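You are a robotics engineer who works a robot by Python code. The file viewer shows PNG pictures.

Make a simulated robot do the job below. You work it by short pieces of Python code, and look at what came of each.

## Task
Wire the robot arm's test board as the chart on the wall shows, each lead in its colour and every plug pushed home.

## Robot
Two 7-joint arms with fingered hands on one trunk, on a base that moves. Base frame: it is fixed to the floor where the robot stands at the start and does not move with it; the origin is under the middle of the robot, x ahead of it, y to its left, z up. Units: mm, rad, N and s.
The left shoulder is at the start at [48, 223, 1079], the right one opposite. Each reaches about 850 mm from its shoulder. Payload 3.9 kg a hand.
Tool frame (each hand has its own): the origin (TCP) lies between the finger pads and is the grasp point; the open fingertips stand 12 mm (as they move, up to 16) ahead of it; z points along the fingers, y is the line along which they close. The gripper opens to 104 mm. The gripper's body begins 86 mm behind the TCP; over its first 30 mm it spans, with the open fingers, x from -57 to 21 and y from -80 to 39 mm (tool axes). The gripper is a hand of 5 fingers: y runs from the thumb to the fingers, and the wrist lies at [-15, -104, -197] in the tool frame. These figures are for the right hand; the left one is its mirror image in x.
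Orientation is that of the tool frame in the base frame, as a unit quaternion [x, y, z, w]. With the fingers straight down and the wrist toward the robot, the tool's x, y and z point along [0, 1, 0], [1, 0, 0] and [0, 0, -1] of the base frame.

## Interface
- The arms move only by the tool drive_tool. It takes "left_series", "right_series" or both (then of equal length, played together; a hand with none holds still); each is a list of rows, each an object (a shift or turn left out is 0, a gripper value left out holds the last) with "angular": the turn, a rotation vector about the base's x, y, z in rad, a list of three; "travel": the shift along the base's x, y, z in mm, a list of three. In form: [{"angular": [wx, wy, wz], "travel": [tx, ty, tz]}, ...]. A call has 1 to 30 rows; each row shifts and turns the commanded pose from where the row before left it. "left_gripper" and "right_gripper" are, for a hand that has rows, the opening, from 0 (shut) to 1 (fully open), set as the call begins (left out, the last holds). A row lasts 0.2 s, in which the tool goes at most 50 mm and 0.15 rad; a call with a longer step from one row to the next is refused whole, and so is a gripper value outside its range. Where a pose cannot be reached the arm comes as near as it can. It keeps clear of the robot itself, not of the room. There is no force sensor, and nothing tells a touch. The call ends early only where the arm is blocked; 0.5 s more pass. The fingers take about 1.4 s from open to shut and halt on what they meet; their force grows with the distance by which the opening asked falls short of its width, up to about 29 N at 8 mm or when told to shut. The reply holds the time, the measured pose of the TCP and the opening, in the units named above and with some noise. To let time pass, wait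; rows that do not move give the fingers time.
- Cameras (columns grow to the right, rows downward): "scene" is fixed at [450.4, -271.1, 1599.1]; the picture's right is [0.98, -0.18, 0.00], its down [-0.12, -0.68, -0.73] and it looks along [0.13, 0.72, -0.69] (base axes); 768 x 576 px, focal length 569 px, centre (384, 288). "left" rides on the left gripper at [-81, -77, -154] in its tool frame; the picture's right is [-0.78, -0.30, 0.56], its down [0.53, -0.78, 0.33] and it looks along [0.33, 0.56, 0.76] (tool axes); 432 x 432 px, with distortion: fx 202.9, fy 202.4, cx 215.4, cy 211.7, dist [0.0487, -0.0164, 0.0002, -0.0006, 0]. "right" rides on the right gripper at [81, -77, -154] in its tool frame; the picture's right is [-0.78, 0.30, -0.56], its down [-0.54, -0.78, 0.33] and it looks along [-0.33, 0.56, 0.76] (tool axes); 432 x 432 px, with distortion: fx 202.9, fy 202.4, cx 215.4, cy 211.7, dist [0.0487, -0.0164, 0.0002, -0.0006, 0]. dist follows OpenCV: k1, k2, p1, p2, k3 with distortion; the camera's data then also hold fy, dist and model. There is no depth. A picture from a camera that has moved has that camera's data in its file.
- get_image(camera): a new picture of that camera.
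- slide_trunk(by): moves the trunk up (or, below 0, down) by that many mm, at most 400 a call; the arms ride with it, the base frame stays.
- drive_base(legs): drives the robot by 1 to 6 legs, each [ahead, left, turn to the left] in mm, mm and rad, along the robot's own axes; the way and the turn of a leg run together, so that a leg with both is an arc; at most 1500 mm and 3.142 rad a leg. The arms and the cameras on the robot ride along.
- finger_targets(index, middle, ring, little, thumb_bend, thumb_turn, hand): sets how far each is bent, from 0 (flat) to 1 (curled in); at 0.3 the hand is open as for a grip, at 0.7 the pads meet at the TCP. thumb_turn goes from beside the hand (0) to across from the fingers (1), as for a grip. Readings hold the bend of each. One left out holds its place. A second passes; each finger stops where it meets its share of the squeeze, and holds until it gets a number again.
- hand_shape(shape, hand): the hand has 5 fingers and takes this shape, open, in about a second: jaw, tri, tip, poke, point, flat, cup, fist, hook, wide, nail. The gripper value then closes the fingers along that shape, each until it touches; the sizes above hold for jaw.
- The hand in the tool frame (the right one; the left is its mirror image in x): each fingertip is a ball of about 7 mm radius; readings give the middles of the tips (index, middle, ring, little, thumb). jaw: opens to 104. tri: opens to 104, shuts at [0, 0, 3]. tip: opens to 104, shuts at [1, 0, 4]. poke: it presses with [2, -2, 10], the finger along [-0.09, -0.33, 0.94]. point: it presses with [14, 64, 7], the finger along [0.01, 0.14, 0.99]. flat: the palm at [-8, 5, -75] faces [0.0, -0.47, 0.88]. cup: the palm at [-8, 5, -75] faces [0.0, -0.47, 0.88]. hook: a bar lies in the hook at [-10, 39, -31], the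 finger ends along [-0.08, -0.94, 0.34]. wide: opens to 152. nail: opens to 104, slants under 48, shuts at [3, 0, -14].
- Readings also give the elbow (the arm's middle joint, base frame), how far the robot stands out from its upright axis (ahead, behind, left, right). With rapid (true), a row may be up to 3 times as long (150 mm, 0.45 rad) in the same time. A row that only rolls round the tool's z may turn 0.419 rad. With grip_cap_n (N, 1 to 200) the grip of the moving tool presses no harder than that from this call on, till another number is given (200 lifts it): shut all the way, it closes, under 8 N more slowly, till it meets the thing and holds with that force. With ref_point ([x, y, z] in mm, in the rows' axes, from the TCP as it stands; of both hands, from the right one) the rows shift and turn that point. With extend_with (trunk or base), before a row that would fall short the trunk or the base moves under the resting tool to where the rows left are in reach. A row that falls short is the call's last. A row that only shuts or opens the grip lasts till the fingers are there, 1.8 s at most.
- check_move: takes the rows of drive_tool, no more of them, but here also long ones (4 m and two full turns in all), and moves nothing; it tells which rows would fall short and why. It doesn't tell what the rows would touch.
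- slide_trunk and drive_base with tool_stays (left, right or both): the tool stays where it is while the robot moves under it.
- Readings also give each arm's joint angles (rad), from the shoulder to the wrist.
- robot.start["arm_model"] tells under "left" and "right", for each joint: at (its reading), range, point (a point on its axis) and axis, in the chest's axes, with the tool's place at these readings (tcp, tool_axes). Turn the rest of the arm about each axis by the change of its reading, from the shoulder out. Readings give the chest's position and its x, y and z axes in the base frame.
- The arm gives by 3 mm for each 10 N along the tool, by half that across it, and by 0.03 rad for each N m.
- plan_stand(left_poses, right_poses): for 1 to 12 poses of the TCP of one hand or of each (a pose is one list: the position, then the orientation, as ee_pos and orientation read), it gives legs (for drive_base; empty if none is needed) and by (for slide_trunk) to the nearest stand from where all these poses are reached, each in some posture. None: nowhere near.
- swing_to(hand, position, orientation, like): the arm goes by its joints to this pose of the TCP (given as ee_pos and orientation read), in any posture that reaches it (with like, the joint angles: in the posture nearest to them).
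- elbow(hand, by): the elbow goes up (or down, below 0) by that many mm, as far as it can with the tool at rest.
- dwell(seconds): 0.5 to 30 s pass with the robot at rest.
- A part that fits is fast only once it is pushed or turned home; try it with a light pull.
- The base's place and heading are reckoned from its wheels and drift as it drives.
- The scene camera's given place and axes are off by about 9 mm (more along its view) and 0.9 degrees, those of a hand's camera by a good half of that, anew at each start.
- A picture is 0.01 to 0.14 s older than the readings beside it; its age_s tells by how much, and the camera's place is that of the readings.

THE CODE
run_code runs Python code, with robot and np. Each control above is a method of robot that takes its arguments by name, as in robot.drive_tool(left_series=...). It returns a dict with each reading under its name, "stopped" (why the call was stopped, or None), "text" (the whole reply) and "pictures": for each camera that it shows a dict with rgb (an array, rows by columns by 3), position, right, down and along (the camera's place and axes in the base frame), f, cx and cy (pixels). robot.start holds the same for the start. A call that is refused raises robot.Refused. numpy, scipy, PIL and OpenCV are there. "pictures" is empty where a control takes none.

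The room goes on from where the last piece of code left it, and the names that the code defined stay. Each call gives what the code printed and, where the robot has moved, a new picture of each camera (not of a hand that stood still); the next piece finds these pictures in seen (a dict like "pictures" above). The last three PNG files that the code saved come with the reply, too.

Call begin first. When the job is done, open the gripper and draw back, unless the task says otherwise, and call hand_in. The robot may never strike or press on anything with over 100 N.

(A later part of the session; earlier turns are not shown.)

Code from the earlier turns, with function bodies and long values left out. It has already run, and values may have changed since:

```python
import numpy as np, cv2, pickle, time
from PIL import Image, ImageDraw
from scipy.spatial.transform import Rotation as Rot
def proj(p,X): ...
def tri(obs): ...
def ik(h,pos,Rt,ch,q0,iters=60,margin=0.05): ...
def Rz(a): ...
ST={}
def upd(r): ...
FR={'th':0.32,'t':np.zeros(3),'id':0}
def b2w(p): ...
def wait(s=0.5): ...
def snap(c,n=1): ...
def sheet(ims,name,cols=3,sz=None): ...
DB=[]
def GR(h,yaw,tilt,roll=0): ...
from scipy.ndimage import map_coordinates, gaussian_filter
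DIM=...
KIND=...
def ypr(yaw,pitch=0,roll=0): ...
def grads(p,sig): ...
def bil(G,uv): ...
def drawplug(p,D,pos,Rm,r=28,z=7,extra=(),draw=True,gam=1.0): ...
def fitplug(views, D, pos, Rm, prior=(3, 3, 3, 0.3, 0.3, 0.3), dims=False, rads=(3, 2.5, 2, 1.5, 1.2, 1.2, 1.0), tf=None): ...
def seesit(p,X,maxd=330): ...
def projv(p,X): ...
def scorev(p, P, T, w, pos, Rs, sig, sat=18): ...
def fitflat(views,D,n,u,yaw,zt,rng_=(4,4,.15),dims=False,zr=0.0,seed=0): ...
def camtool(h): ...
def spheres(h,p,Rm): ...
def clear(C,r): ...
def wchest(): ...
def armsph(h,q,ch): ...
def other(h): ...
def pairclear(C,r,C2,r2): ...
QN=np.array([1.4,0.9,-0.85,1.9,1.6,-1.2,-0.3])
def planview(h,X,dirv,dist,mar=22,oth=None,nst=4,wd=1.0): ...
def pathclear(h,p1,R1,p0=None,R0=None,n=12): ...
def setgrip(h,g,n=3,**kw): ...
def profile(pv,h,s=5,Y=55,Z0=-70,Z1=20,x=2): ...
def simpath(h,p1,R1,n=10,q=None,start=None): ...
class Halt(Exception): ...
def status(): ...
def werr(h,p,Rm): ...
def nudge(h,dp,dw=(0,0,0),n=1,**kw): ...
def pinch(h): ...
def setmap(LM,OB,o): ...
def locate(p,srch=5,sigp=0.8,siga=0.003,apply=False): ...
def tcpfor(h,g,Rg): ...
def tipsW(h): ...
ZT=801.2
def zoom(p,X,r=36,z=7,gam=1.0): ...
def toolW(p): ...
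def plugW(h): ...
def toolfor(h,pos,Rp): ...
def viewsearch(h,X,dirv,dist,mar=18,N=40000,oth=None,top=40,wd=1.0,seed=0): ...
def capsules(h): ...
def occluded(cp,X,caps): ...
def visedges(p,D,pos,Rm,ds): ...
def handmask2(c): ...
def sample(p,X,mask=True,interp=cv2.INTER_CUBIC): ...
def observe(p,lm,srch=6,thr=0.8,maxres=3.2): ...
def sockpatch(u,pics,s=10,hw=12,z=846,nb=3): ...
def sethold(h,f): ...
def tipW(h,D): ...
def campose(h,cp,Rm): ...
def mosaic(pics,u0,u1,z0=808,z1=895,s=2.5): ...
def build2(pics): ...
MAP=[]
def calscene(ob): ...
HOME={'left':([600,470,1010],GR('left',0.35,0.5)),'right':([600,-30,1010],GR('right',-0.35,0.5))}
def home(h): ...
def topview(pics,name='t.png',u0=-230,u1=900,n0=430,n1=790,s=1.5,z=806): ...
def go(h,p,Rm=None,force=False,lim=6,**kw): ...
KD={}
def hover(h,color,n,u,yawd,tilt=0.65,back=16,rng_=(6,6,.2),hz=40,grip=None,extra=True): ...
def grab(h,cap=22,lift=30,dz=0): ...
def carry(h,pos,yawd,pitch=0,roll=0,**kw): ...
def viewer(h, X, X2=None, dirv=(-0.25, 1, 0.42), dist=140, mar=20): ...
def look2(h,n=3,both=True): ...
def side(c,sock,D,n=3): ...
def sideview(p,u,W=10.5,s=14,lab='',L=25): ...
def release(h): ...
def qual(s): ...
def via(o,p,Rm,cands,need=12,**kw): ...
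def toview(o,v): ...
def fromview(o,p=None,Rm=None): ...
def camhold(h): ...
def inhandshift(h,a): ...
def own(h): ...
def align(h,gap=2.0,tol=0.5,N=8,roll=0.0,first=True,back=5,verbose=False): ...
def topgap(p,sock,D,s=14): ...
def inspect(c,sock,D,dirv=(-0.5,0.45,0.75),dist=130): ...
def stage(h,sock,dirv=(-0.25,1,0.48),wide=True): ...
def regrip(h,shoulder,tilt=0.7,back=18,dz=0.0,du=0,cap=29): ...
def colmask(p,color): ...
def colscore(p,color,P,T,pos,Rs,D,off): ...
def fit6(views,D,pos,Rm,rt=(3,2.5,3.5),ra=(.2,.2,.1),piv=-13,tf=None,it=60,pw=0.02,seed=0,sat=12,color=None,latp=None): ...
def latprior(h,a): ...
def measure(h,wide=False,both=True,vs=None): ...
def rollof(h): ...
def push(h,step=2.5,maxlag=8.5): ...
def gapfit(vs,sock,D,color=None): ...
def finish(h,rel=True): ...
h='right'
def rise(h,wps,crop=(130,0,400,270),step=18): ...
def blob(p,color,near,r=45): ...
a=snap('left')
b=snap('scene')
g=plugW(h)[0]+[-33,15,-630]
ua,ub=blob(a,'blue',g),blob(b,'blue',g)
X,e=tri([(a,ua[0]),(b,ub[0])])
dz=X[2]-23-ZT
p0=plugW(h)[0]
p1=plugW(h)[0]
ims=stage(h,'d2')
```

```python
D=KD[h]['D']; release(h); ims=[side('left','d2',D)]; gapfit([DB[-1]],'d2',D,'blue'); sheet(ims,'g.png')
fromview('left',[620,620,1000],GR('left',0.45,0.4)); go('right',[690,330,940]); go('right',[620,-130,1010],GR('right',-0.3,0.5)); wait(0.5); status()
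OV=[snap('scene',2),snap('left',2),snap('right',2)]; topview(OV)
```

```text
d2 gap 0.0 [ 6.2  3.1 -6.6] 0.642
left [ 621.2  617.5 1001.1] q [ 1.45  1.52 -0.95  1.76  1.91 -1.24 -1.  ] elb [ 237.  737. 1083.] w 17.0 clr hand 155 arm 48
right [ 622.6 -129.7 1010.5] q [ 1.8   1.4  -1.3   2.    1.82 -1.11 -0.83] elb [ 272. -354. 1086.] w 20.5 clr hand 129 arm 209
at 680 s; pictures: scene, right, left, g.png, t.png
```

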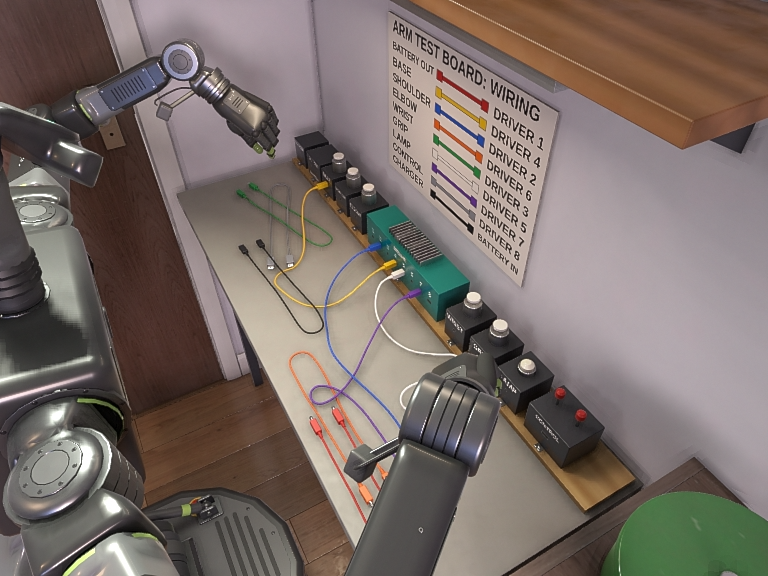

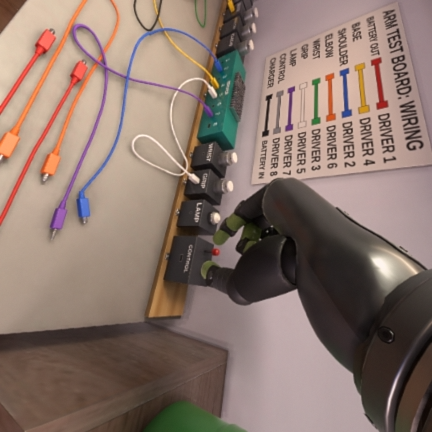

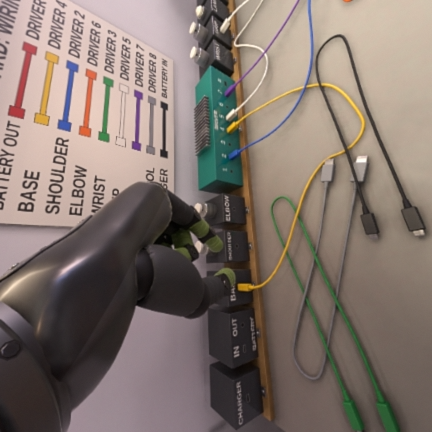

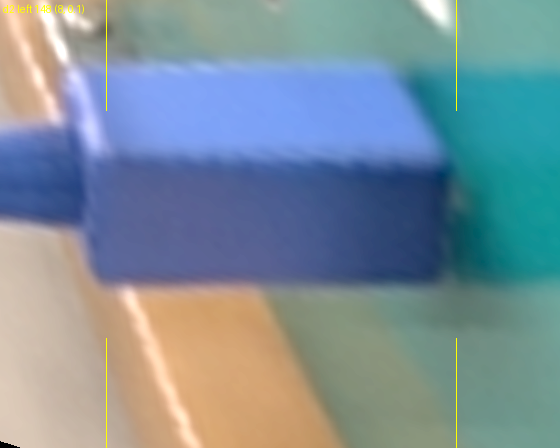

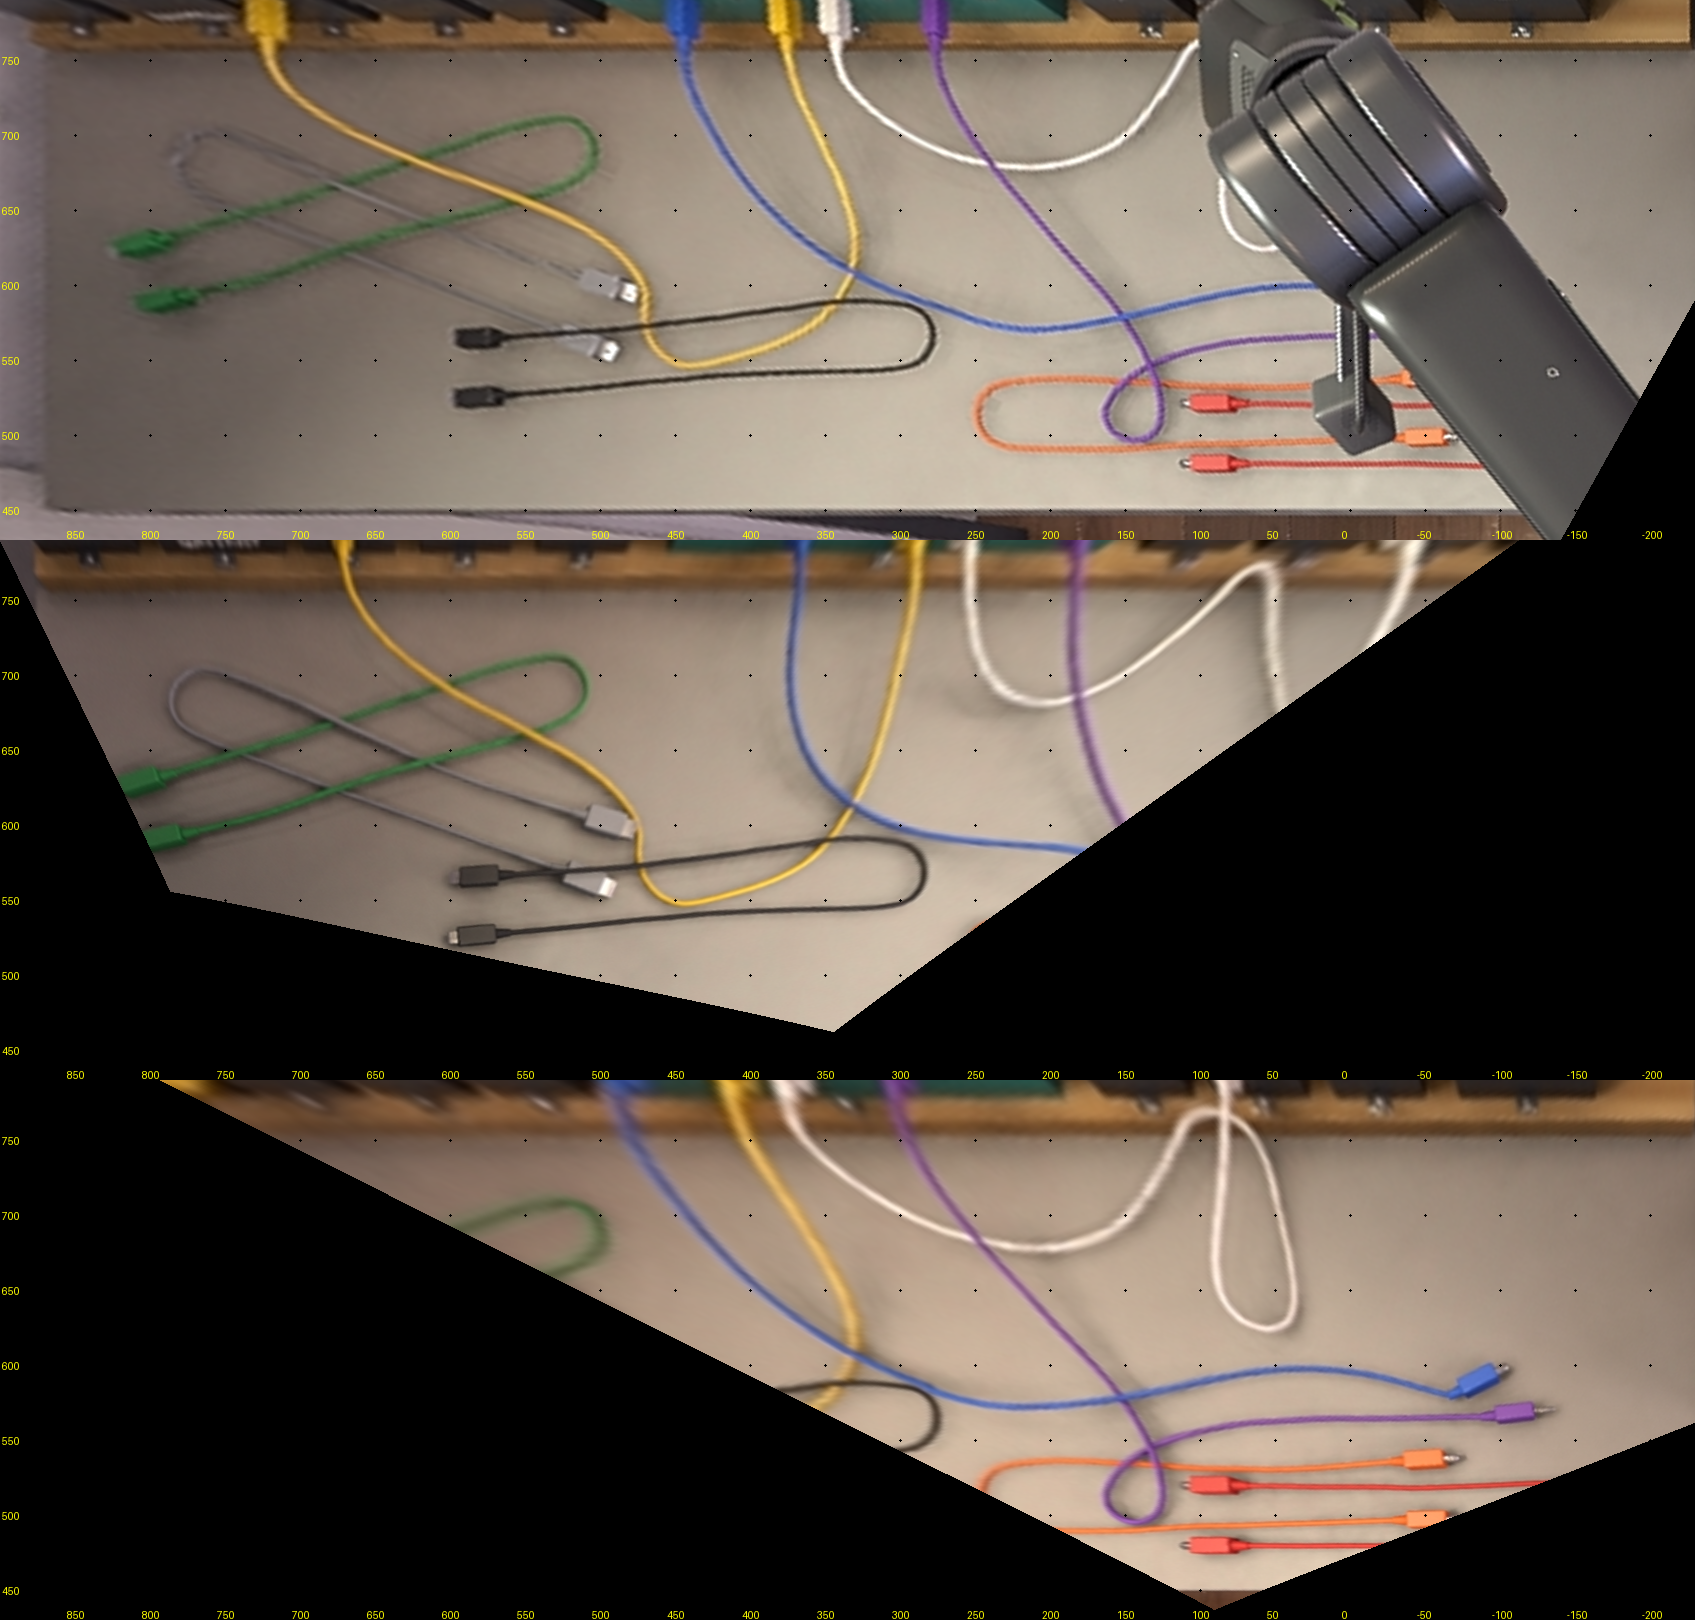

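```python
src=r'''
def vchest(n,u,psi,dz=0):
    return np.array([n,u,0])+Rz(psi)@[9.5,0,1080+dz],Rz(psi)@Rot.from_rotvec([0,0.135,0]).as_matrix()
def reach(h,pos,yawd,ch,tilt=0.65,back=16):
    Rg=GR(h,np.radians(yawd),tilt); p=np.array(pos,float)+ypr(np.radians(yawd))@[-back,0,3]; best=None
    for q0 in (QN,[1.9,.3,-1.9,1.7,1,-1.2,.5],[1.5,.3,-1.3,1.2,1.8,-.8,-1.5]):
        q,e=ik(h,p,Rg,ch,q0,margin=0.12)
        if e<3e-3:
            C,r,_,_=armsph(h,q,ch); c=clear(C,r); s=(round(c[-4:].min()),round(c[10:-4].min()))
            if best is None or s[0]>best[1][0]: best=(q.round(2).tolist(),s)
    return best
def baseW():
    x,y,a=ST['robot x, y, heading']; p=b2w([x,y,0]); return np.array([p[0],p[1],a-FR['th']])
'''
open('h23.py','w').write(src); exec(src)
print(baseW(),wchest())
T=dict(black1=([566,593,808],90),black2=([526,593,808],90),blackrelay=([560,560,808],-10),grey1=([598,485,808],-108),grey2=([559,500,808],-108),blue1=([596,-100,808],-65),orange2=([499,-63,808],-89),
 shoulder=([770,591,846],0),elbow=([770,516,846],0),control=([770,-118,846],0),batin=([770,764,846],0),charger=([770,833,846],0))
for B in ((200,310,0),(190,300,0.15),(190,430,0.5),(200,480,0.3)):
    ch=vchest(*B); print(B)
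    for k,(pos,yw) in T.items(): print('  ',k,reach('right',pos,yw,ch))
```

```text
[152.874 188.289  -0.003] (array([ 161.863,  188.875, 1083.3  ]), array([[ 0.991,  0.007,  0.133],
       [-0.007,  1.   , -0.001],
       [-0.132, -0.   ,  0.991]]))
(200, 310, 0)
   black1 ([1.49, -0.27, -1.59, 0.94, 2.25, -1.26, -2.32], (119, 57))
   black2 ([1.36, -0.23, -1.44, 1.15, 1.99, -1.26, -2.13], (97, 57))
   blackrelay None
   grey1 None
   grey2 None
   blue1 None
   orange2 None
   shoulder None
   elbow ([1.78, -0.07, -1.87, 1.34, 1.01, -0.6, 0.04], (161, 41))
   control ([1.9, 1.3, -2.01, 1.41, 2.51, -0.84, -2.14], (65, 0))
   batin None
   charger None
(190, 300, 0.15)
   black1 ([1.49, -0.1, -1.57, 1.07, 2.23, -1.19, -2.26], (112, 57))
   black2 ([2.0, -0.28, -2.36, 1.24, 0.26, 0.88, 0.33], (150, 57))
   blackrelay ([1.76, -0.27, -1.92, 1.76, 0.61, -1.26, 0.88], (159, 57))
   grey1 None
   grey2 None
   blue1 None
   orange2 None
   shoulder ([1.74, -0.15, -1.84, 1.13, 1.04, -0.64, 0.02], (156, 41))
   elbow ([1.78, 0.09, -1.87, 1.44, 0.92, -0.65, 0.14], (155, 41))
   control ([2.16, 1.54, -2.23, 1.5, 2.41, -0.85, -2.08], (61, 0))
   batin None
   charger None
(190, 430, 0.5)
   black1 ([2.09, 0.59, -2.43, 1.88, -0.13, 0.67, 0.39], (103, 57))
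   black2 ([2.08, 0.59, -2.39, 2.0, -0.2, 0.54, 0.48], (105, 57))
   blackrelay None
   grey1 ([1.93, 0.1, -2.14, 1.74, 1.62, -1.88, 2.13], (136, 57))
   grey2 ([1.93, 0.01, -2.13, 1.75, 1.71, -1.88, 2.22], (136, 57))
   blue1 ([0.68, 2.38, -1.89, 2.2, 2.17, 0.57, -1.05], (220, 57))
   orange2 None
   shoulder ([1.87, 0.73, -1.98, 1.95, 0.68, -0.78, 0.41], (141, 41))
   elbow ([1.92, 0.97, -2.04, 2.1, 0.66, -0.73, 0.33], (149, 41))
   control ([1.64, 1.97, -1.78, 1.01, 2.64, -1.28, -2.52], (87, 0))
   batin ([1.77, 0.21, -1.87, 1.39, 0.85, -0.78, 0.31], (133, 50))
   charger ([1.73, -0.01, -1.84, 1.04, 0.97, -0.74, 0.16], (138, 44))
(200, 480, 0.3)
   black1 ([2.08, 0.44, -2.42, 1.83, -0.08, 0.76, 0.29], (102, 57))
   black2 ([2.08, 0.45, -2.39, 1.97, -0.14, 0.63, 0.36], (102, 57))
   blackrelay None
   grey1 ([1.92, 0.01, -2.11, 1.77, 1.55, -1.88, 2.07], (140, 57))
   grey2 ([1.93, -0.09, -2.1, 1.79, 1.64, -1.88, 2.17], (140, 57))
   blue1 ([1.45, 2.35, -1.86, 2.08, 0.7, -0.29, 0.05], (189, 57))
   orange2 None
   shoulder ([1.86, 0.6, -1.95, 1.91, 0.73, -0.7, 0.31], (152, 41))
   elbow ([1.9, 0.83, -2.01, 2.04, 0.73, -0.63, 0.22], (158, 41))
   control ([1.27, 1.61, -1.48, 0.7, 2.74, -1.4, -2.6], (94, 0))
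   batin ([1.77, 0.09, -1.86, 1.39, 0.87, -0.74, 0.24], (138, 50))
   charger ([1.73, -0.14, -1.83, 1.07, 0.99, -0.7, 0.1], (142, 44))
at 680 s; pictures: none, as the robot has not moved
```

```python
DIM['usba'].update(L=24,W=13.6,H=7.4,P=9,pw=11,ph=4); DIM['usbc'].update(L=23.2,W=12.8,H=6.4,P=6.5)
ch=vchest(190,430,0.5)
for pos in ([490,790,808],[530,760,808]):
    for yw in (90,60,30): print(pos,yw,reach('right',pos,yw,ch))
h='left'
ims=[hover(h,'black',526,594,94,tilt=0.55,back=13)]
ims.append(grab(h,cap=20,lift=25,dz=-1.0)); status()
X=plugW(h)[0]; a=DB[-1]; ims.append(zoom(a,X,gam=.6)); sheet(ims,'g.png')
```

```text
[490, 790, 808] 90 ([2.06, -0.07, -2.42, 1.48, 0.41, 0.61, 0.3], (109, 57))
[490, 790, 808] 60 ([1.92, 0.1, -2.12, 1.79, 1.0, -0.19, -0.12], (138, 57))
[490, 790, 808] 30 ([1.74, 0.02, -1.92, 1.87, 0.55, -0.87, 0.55], (158, 58))
[530, 760, 808] 90 ([2.05, 0.04, -2.43, 1.49, 0.31, 0.67, 0.31], (105, 58))
[530, 760, 808] 60 ([2.0, 0.17, -2.24, 1.81, 1.1, -0.05, -0.22], (113, 57))
[530, 760, 808] 30 ([1.74, 0.17, -1.93, 1.94, 0.54, -0.81, 0.49], (154, 58))
seen [525.5 594.  804.4] 96.6 score 0.36
tips [[547.2, 584.3, 809.8], [509.1, 579.5, 809.9]] want [527.  581.1 804.4]
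closed 7.1 2.8 [[531.5, 578.7, 810.6], [519.6, 582.1, 813.5]]
lifted 2.4 [-3.5, 0.9, 2.2] [2.3, -10.0, 1.7]
left [529.3 581.3 837. ] q [ 1.18  1.4  -1.3   2.45  0.52 -1.66  0.99] elb [ 268.  731. 1049.] w 2.4 clr hand 38 arm 55
right [ 621.3 -129.3 1010.7] q [ 1.84  1.4  -1.34  2.    1.82 -1.1  -0.83] elb [ 267. -356. 1092.] w 20.5 clr hand 129 arm 211
at 691 s; pictures: scene, left, g.png
```

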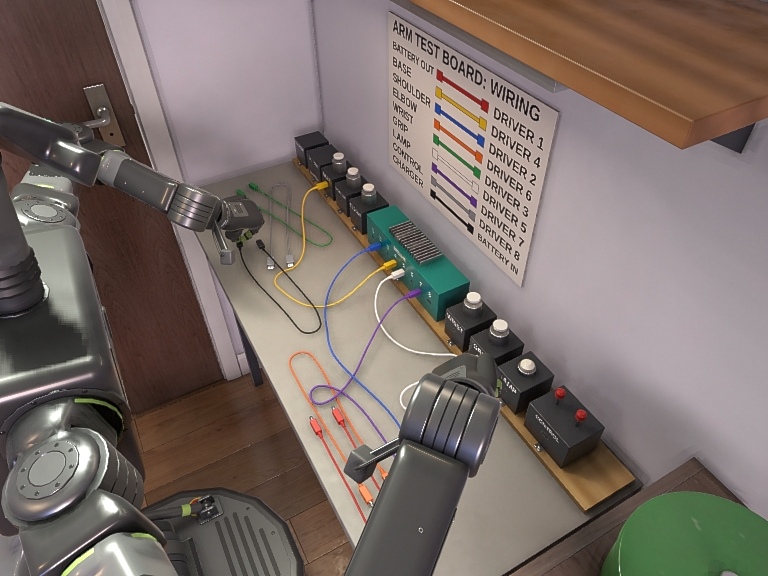

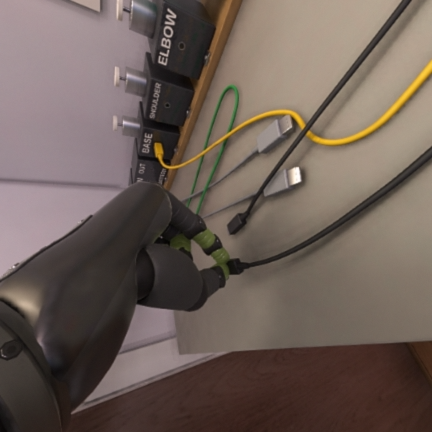

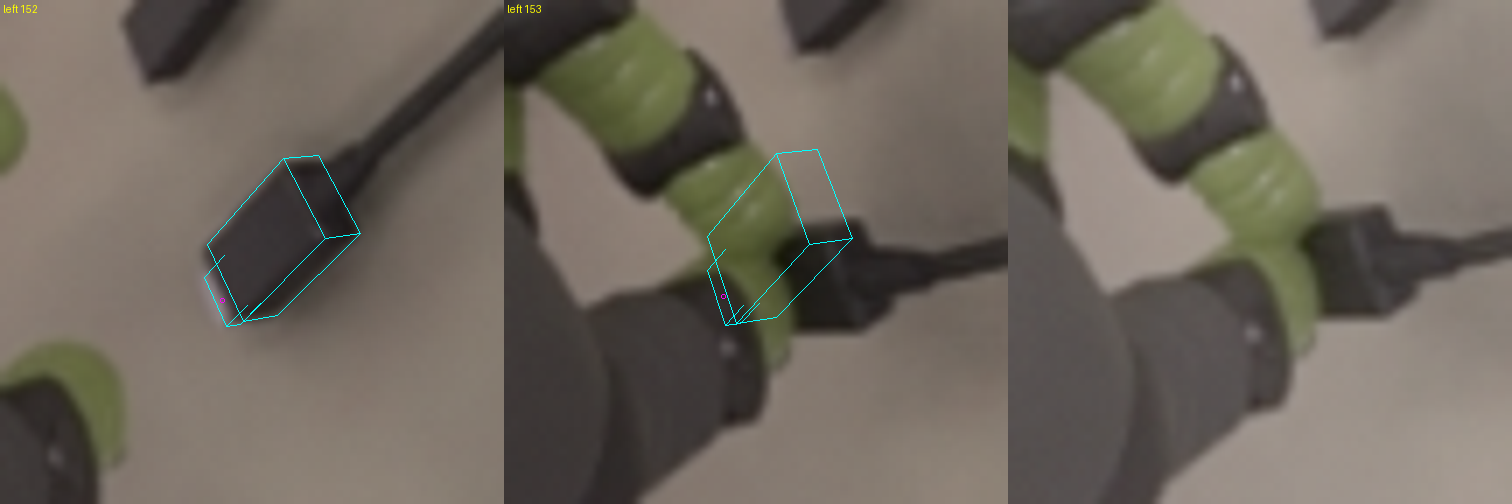

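```python
nudge(h,[15,0,25],n=2); setgrip(h,0.25,3,grip_cap_n=10); upd(robot.hand_shape(shape='nail',hand=h)); setgrip(h,0.22,8); wait(0.5); print(ST[h+'_fingertips'],ST[h+'_width'])
a=snap(h,2); topview([a],u0=480,u1=700,n0=460,n1=620,s=4.5); status()
```

```text
[[-2.9, 18.7, -14.2], [9.3, -4.8, -47.4], [25.1, -7.4, -55.3], [35.7, -8.0, -61.9], [-2.2, -19.3, -15.5]] 23.3
left [543.7 581.  862. ] q [ 1.23  1.38 -1.24  2.42  0.61 -1.7   0.92] elb [ 281.  727. 1049.] w 23.3 clr hand 64 arm 56
right [ 621.4 -129.4 1010.6] q [ 1.84  1.4  -1.34  2.    1.82 -1.1  -0.83] elb [ 267. -356. 1092.] w 20.5 clr hand 129 arm 211
at 699 s; pictures: scene, left, t.png
```

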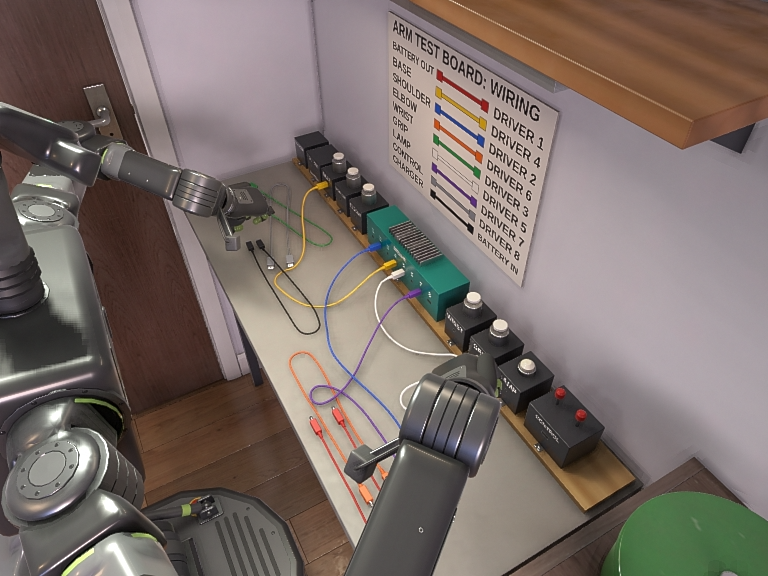

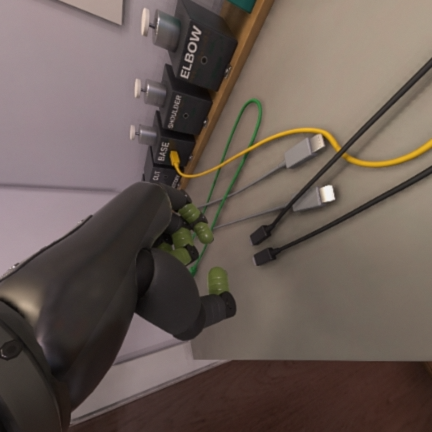

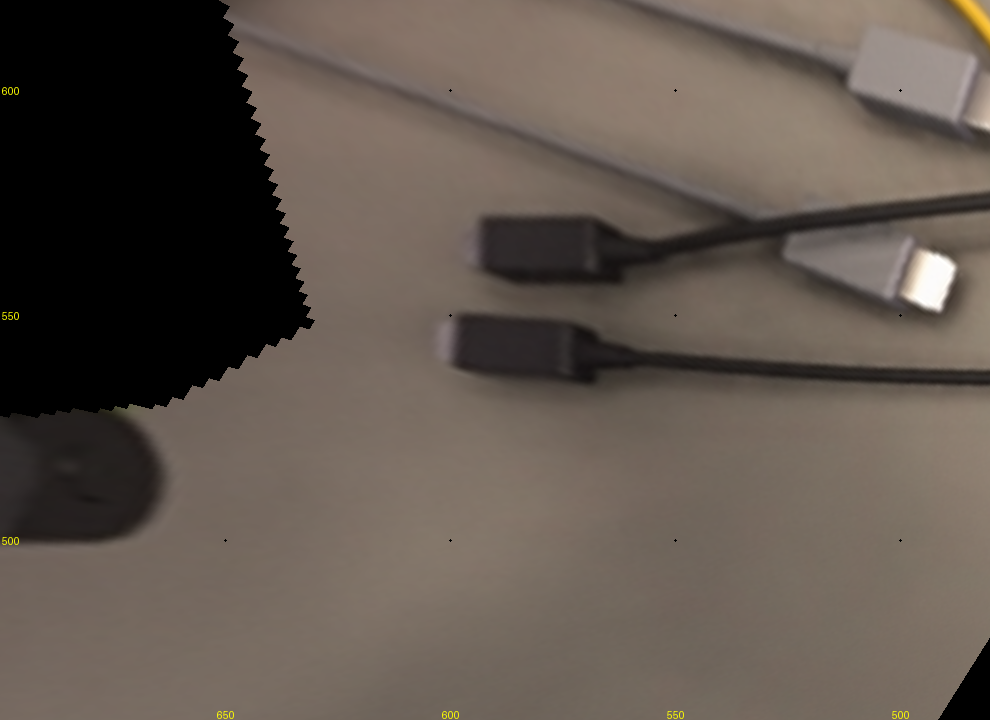

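```python
upd(robot.hand_shape(shape='tip',hand=h)); setgrip(h,0.13,8); Rg=GR(h,np.radians(88),0.45)
t=ST[h+'_fingertips']; print(t[0],t[4])
def idxpose(h,X,Rg): return np.array(X,float)-Rg@np.array(ST[h+'_fingertips'][0])
go(h,idxpose(h,[553.5,558,830],Rg),Rg,step=15); t=tipsW(h); print(t)
nudge(h,[(553.5-t[0,0])*.7,(558-t[0,1])*.7,ZT+7.6-t[0,2]],n=4); print(tipsW(h))
nudge(h,[-48,0,0],n=8); print(tipsW(h)); nudge(h,[3,0,40],n=3)
upd(robot.hand_shape(shape='nail',hand=h)); setgrip(h,0.22,8); wait(0.5)
a=snap(h,2); topview([a],u0=480,u1=700,n0=460,n1=620,s=4.5); status()
```

```text
[-1.1, 14.0, 4.7] [-0.2, -15.3, 3.2]
[[554.065 557.005 828.96 ]
 [524.79  558.133 830.769]]
[[552.86  558.696 810.483]
 [523.583 559.833 812.246]]
[[531.26  558.044 809.806]
 [501.98  559.189 811.524]]
left [521.4 559.1 825.5] q [ 1.12  1.5  -1.28  2.5   0.54 -1.43  0.95] elb [ 242.  736. 1062.] w 22.9 clr hand 29 arm 49
right [ 621.2 -129.4 1010.7] q [ 1.84  1.4  -1.34  2.    1.82 -1.1  -0.83] elb [ 267. -356. 1092.] w 20.5 clr hand 129 arm 211
at 713 s; pictures: scene, left, t.png
```

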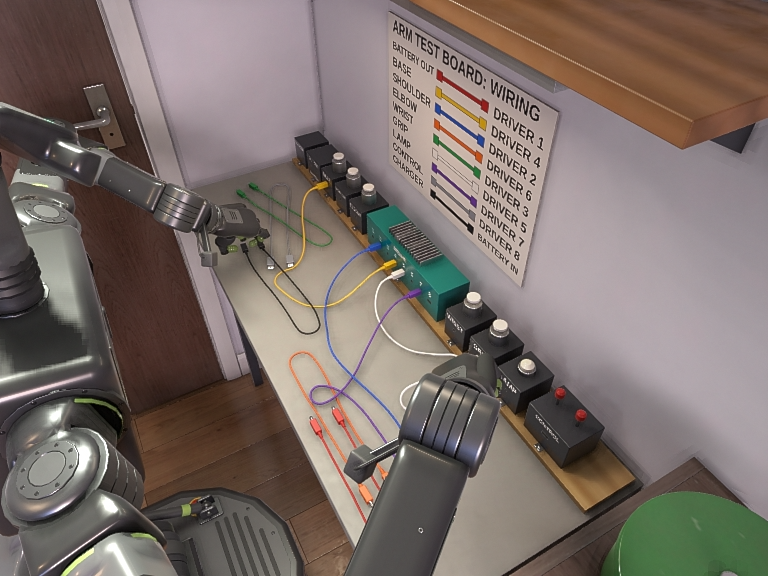

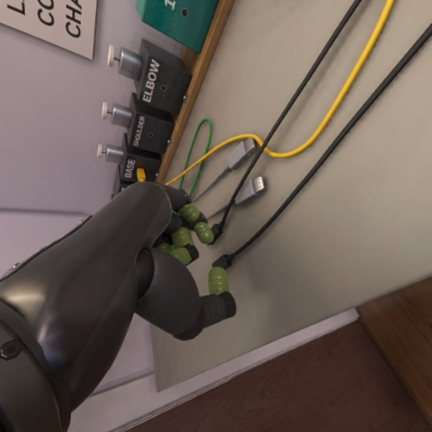

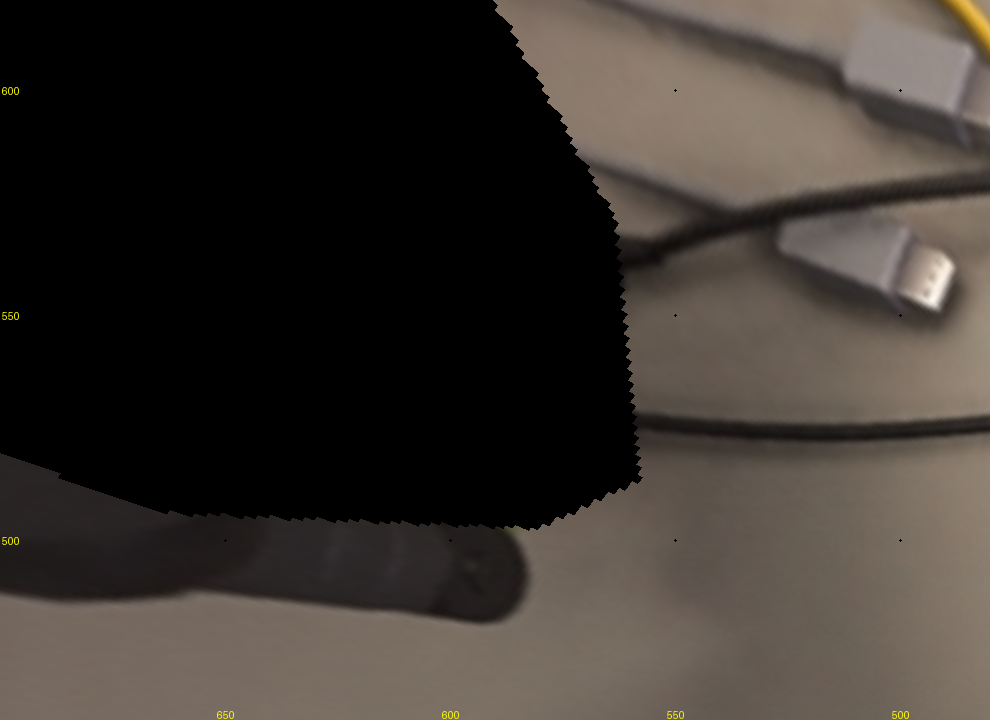

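```python
import os,glob
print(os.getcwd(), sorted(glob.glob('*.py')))
status()
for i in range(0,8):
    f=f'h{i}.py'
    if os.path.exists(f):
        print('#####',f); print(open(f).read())
```

```text
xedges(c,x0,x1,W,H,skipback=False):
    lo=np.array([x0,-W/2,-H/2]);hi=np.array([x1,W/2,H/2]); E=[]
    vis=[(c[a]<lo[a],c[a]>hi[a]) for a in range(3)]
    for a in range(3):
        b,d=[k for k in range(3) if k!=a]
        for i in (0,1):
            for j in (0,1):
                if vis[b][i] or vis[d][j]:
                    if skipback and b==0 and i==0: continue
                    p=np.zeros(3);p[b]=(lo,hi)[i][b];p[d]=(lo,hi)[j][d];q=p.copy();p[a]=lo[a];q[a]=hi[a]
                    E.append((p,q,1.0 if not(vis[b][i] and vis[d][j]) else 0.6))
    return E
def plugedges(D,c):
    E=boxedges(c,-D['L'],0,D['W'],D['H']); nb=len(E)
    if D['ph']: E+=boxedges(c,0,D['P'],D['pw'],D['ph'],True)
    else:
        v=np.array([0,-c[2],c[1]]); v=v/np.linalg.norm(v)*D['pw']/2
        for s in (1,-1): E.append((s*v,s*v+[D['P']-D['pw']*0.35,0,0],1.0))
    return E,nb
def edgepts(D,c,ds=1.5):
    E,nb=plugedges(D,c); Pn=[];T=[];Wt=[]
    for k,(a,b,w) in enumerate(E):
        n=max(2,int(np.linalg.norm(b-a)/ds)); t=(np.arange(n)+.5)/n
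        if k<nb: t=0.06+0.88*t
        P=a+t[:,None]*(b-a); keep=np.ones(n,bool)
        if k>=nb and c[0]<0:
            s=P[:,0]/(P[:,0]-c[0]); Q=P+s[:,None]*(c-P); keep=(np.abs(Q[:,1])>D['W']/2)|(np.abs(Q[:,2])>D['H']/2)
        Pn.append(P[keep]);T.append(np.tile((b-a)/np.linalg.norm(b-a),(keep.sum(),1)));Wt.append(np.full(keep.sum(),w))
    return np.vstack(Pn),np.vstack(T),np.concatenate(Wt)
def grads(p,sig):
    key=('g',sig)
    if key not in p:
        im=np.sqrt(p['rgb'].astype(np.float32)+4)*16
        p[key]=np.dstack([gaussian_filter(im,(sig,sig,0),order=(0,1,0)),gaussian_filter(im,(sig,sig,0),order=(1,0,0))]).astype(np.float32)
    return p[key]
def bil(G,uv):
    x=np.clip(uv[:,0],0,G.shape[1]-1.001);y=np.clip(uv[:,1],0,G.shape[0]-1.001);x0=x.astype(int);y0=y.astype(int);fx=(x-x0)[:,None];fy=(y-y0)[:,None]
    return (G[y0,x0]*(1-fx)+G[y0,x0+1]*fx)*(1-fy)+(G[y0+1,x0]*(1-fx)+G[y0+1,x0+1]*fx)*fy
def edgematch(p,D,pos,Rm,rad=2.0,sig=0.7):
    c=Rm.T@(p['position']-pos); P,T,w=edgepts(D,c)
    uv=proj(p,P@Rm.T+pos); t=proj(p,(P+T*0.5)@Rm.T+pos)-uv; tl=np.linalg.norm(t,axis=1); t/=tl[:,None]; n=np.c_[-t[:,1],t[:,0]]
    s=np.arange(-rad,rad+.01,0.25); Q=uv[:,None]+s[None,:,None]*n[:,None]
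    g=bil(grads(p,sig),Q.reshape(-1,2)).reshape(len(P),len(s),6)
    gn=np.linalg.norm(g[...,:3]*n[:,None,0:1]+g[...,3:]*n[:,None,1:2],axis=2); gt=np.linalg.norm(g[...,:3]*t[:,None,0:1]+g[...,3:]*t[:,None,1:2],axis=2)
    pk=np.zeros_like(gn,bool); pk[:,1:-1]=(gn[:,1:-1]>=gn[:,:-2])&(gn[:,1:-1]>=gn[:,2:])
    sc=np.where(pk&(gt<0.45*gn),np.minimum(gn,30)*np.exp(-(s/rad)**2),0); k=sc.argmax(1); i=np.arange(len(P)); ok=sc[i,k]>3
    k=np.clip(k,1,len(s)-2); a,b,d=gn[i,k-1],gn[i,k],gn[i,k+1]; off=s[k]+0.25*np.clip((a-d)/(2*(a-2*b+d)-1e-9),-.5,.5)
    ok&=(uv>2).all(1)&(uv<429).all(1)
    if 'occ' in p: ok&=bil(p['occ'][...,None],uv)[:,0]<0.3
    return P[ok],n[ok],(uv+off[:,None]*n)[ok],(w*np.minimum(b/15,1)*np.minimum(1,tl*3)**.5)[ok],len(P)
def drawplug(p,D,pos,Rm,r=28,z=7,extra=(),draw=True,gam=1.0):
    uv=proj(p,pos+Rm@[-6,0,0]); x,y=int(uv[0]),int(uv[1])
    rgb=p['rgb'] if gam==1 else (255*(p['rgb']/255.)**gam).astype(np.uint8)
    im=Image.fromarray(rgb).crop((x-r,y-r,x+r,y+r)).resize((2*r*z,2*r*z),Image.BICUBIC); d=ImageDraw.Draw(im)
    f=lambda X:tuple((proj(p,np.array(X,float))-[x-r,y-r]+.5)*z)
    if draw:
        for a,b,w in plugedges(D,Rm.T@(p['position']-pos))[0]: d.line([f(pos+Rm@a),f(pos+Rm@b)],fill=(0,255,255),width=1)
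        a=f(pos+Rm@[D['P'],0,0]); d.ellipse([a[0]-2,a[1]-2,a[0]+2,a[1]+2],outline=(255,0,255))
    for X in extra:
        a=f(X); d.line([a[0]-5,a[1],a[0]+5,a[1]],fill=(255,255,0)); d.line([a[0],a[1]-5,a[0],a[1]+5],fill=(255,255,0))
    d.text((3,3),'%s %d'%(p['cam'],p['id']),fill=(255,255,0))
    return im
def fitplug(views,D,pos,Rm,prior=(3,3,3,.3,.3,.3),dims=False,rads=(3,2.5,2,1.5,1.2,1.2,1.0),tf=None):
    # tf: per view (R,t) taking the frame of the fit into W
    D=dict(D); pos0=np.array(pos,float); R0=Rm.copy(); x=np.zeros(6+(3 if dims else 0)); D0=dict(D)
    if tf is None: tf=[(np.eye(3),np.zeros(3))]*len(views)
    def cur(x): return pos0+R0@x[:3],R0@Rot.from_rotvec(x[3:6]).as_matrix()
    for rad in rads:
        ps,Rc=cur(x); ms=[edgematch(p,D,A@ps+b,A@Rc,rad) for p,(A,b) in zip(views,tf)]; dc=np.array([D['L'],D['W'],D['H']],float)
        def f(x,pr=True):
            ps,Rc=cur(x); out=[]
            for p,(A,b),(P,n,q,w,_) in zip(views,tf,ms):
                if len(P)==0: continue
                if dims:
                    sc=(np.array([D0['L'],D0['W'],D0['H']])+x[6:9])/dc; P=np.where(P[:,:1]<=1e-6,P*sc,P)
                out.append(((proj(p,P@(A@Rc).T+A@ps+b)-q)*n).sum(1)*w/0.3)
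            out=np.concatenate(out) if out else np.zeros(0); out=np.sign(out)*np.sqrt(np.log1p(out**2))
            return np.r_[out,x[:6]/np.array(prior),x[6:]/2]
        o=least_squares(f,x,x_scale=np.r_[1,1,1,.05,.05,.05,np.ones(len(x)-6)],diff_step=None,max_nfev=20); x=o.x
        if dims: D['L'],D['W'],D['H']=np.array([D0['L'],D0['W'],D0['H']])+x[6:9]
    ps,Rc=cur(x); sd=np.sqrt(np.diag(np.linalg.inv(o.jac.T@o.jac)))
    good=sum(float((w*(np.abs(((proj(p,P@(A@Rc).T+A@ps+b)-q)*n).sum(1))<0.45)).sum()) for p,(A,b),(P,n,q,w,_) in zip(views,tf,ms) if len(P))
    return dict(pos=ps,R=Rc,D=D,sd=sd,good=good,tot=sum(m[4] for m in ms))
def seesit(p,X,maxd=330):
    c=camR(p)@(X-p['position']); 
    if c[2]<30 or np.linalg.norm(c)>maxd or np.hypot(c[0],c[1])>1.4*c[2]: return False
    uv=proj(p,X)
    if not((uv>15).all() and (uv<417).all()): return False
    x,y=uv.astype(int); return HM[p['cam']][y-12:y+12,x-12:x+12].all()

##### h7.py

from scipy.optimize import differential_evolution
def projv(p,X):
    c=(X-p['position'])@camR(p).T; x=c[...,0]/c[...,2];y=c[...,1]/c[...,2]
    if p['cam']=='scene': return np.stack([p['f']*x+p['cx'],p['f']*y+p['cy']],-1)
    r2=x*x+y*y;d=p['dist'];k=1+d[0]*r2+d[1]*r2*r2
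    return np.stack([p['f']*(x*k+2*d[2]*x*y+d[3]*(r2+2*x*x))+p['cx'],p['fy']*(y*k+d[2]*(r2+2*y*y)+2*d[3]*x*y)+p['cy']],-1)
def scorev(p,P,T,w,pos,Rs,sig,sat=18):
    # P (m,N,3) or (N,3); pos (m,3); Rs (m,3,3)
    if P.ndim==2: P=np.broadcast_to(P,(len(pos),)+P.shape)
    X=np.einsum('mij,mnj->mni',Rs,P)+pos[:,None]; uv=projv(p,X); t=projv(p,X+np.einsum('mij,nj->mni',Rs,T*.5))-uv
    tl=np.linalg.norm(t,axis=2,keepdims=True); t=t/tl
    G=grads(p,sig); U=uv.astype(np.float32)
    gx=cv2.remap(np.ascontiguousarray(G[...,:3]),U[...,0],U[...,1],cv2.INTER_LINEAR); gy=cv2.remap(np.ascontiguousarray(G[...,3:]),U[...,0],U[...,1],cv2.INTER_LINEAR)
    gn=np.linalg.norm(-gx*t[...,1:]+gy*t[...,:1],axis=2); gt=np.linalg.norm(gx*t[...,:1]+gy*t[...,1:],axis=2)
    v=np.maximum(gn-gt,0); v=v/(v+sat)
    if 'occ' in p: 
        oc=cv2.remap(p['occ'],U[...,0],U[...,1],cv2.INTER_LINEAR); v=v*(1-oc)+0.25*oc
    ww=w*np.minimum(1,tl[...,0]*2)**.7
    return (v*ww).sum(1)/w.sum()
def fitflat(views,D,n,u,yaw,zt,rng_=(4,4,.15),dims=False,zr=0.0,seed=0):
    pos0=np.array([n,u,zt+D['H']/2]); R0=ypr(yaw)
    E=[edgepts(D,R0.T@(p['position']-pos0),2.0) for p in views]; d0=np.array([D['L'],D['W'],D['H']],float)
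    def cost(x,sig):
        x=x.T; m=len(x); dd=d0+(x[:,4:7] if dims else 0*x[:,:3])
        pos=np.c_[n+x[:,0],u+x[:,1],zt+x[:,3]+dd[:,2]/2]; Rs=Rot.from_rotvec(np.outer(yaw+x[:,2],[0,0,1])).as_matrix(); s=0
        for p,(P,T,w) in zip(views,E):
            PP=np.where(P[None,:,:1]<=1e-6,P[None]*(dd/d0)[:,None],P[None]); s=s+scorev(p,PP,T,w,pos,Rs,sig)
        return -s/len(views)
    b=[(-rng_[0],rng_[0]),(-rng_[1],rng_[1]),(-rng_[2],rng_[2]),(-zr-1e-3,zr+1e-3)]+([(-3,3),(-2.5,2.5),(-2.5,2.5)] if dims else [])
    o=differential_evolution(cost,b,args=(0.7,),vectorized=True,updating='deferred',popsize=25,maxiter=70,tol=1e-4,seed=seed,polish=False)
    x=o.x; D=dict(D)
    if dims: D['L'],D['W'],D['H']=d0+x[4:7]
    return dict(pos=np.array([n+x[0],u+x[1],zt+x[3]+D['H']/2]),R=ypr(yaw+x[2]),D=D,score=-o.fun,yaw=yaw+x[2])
at 713 s; pictures: none, as the robot has not moved
```

```python
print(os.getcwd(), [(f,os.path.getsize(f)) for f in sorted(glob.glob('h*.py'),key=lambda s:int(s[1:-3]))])
status()
import re
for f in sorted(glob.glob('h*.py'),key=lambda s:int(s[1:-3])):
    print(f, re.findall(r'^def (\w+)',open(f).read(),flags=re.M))
```

```text
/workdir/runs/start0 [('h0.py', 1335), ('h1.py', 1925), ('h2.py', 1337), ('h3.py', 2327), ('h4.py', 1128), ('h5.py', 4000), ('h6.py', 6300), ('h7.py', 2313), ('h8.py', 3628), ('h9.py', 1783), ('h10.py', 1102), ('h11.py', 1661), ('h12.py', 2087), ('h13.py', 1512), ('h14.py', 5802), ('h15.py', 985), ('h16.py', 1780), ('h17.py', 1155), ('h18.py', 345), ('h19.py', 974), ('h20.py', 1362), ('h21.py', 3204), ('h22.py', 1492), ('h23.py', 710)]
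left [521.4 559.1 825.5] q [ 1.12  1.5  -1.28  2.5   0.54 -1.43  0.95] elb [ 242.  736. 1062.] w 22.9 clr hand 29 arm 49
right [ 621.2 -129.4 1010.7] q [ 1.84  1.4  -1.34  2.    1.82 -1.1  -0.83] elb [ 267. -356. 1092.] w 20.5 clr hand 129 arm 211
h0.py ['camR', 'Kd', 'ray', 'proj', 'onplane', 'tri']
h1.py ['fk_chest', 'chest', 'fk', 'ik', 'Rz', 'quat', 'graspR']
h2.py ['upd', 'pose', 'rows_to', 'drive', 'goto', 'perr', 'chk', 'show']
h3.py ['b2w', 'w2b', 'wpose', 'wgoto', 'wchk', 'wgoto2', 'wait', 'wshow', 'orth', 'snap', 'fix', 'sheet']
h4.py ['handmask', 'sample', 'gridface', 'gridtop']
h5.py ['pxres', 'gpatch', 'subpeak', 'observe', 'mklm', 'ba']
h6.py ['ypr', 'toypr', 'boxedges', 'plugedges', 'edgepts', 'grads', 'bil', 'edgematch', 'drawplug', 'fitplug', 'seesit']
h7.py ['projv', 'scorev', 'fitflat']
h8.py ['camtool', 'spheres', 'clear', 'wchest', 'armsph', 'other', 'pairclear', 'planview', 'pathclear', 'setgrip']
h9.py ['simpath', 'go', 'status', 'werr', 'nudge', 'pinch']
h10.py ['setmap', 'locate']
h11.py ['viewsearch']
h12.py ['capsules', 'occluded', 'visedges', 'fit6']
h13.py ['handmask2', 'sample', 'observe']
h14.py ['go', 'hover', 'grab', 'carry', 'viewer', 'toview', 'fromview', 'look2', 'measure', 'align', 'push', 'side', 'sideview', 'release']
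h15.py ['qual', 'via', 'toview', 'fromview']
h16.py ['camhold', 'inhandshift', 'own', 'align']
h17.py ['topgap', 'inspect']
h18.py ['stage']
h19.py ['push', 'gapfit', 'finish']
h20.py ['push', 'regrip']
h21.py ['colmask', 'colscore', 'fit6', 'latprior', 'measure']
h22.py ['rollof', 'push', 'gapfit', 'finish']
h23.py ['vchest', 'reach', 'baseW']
at 713 s; pictures: none, as the robot has not moved
```

```python
print(DIM,KIND,HOME, ZT, len(MAP))
print({k:v for k,v in ST.items()})
a=snap('scene',2); b=snap('left',2)
Image.fromarray(a['rgb']).resize((1536,1152),Image.LANCZOS).save('a.png')
Image.fromarray(b['rgb']).resize((864,864),Image.LANCZOS).save('b.png')
```

```text
{'barrel': {'L': 25.0, 'W': 10.5, 'H': 10.4, 'P': 10.0, 'pw': 5.5, 'ph': None}, 'jack': {'L': 24.3, 'W': 9.5, 'H': 9.3, 'P': 14, 'pw': 3.5, 'ph': None}, 'usba': {'L': 24, 'W': 13.6, 'H': 7.4, 'P': 9, 'pw': 11, 'ph': 4}, 'usbc': {'L': 23.2, 'W': 12.8, 'H': 6.4, 'P': 6.5, 'pw': 8.3, 'ph': 2.5}} {'red': 'barrel', 'yellow': 'barrel', 'blue': 'barrel', 'orange': 'barrel', 'green': 'barrel', 'white': 'barrel', 'purple': 'jack', 'grey': 'usba', 'black': 'usbc'} {'left': ([600, 470, 1010], array([[ 0.824,  0.343,  0.45 ],
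       [ 0.301, -0.939,  0.164],
       [ 0.479,  0.   , -0.878]])), 'right': ([600, -30, 1010], array([[-0.824,  0.343,  0.45 ],
       [ 0.301,  0.939, -0.164],
       [-0.479,  0.   , -0.878]]))} 801.2 128
{'stopped': None, 'time': 712.7, 'left_ee_pos': [309.3, 699.1, 825.5], 'left_orientation': [0.579, 0.785, 0.128, -0.18], 'left_width': 22.9, 'left_shape': 'nail', 'left_bend': [0.71, 0.93, 0.95, 0.97, 0.5, 1.0], 'left_fingertips': [[-2.0, 18.6, -14.2], [9.0, -4.7, -46.2], [25.0, -7.3, -55.6], [37.4, -7.4, -61.9], [-2.2, -18.5, -15.5]], 'left_joint angles': [1.115, 1.497, -1.278, 2.503, 0.539, -1.429, 0.953], 'left_elbow': [-12.6, 774.4, 1062.5], 'right_ee_pos': [629.3, 81.4, 1010.7], 'right_orientation': [-0.018, 0.969, 0.005, 0.248], 'right_width': 20.5, 'right_shape': 'tip', 'right_bend': [0.62, 0.93, 0.95, 0.96, 0.62, 1.0], 'right_fingertips': [[-0.1, 16.4, 4.3], [-9.1, -4.3, -47.7], [-25.3, -6.9, -55.5], [-35.6, -7.7, -62.2], [0.6, -17.2, 2.6]], 'right_joint angles': [1.838, 1.405, -1.34, 2.0, 1.819, -1.098, -0.833], 'right_elbow': [369.4, -249.0, 1092.0], 'trunk travel left (down, up)': [-198.0, 193.0], 'robot x, y, heading': [82.7, 228.0, 0.331], 'stands out': [507.0, 415.0, 615.0, 611.0], 'chest position': [89.8, 230.6, 1083.1], 'chest axes': [[0.9389, 0.3182, -0.1312], [-0.321, 0.9471, 0.0001], [0.1242, 0.042, 0.9914]], "right joints allow a turn about the tool's z of": [2.967, -2.793], "left joints allow a turn about the tool's z of": [4.363, 0.0], 'left hand out of reach, approached as far as the arm can': 'row 2 (row 2: joint 4 at its end (1 is at the shoulder); short by 14.0 mm and 0.0 rad)', 'right hand out of reach, approached as far as the arm can': "row 5 (row 5: the arm would meet the robot's body; short by 22.0 mm and 0.07 rad)"}
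at 713 s; pictures: a.png, b.png
```

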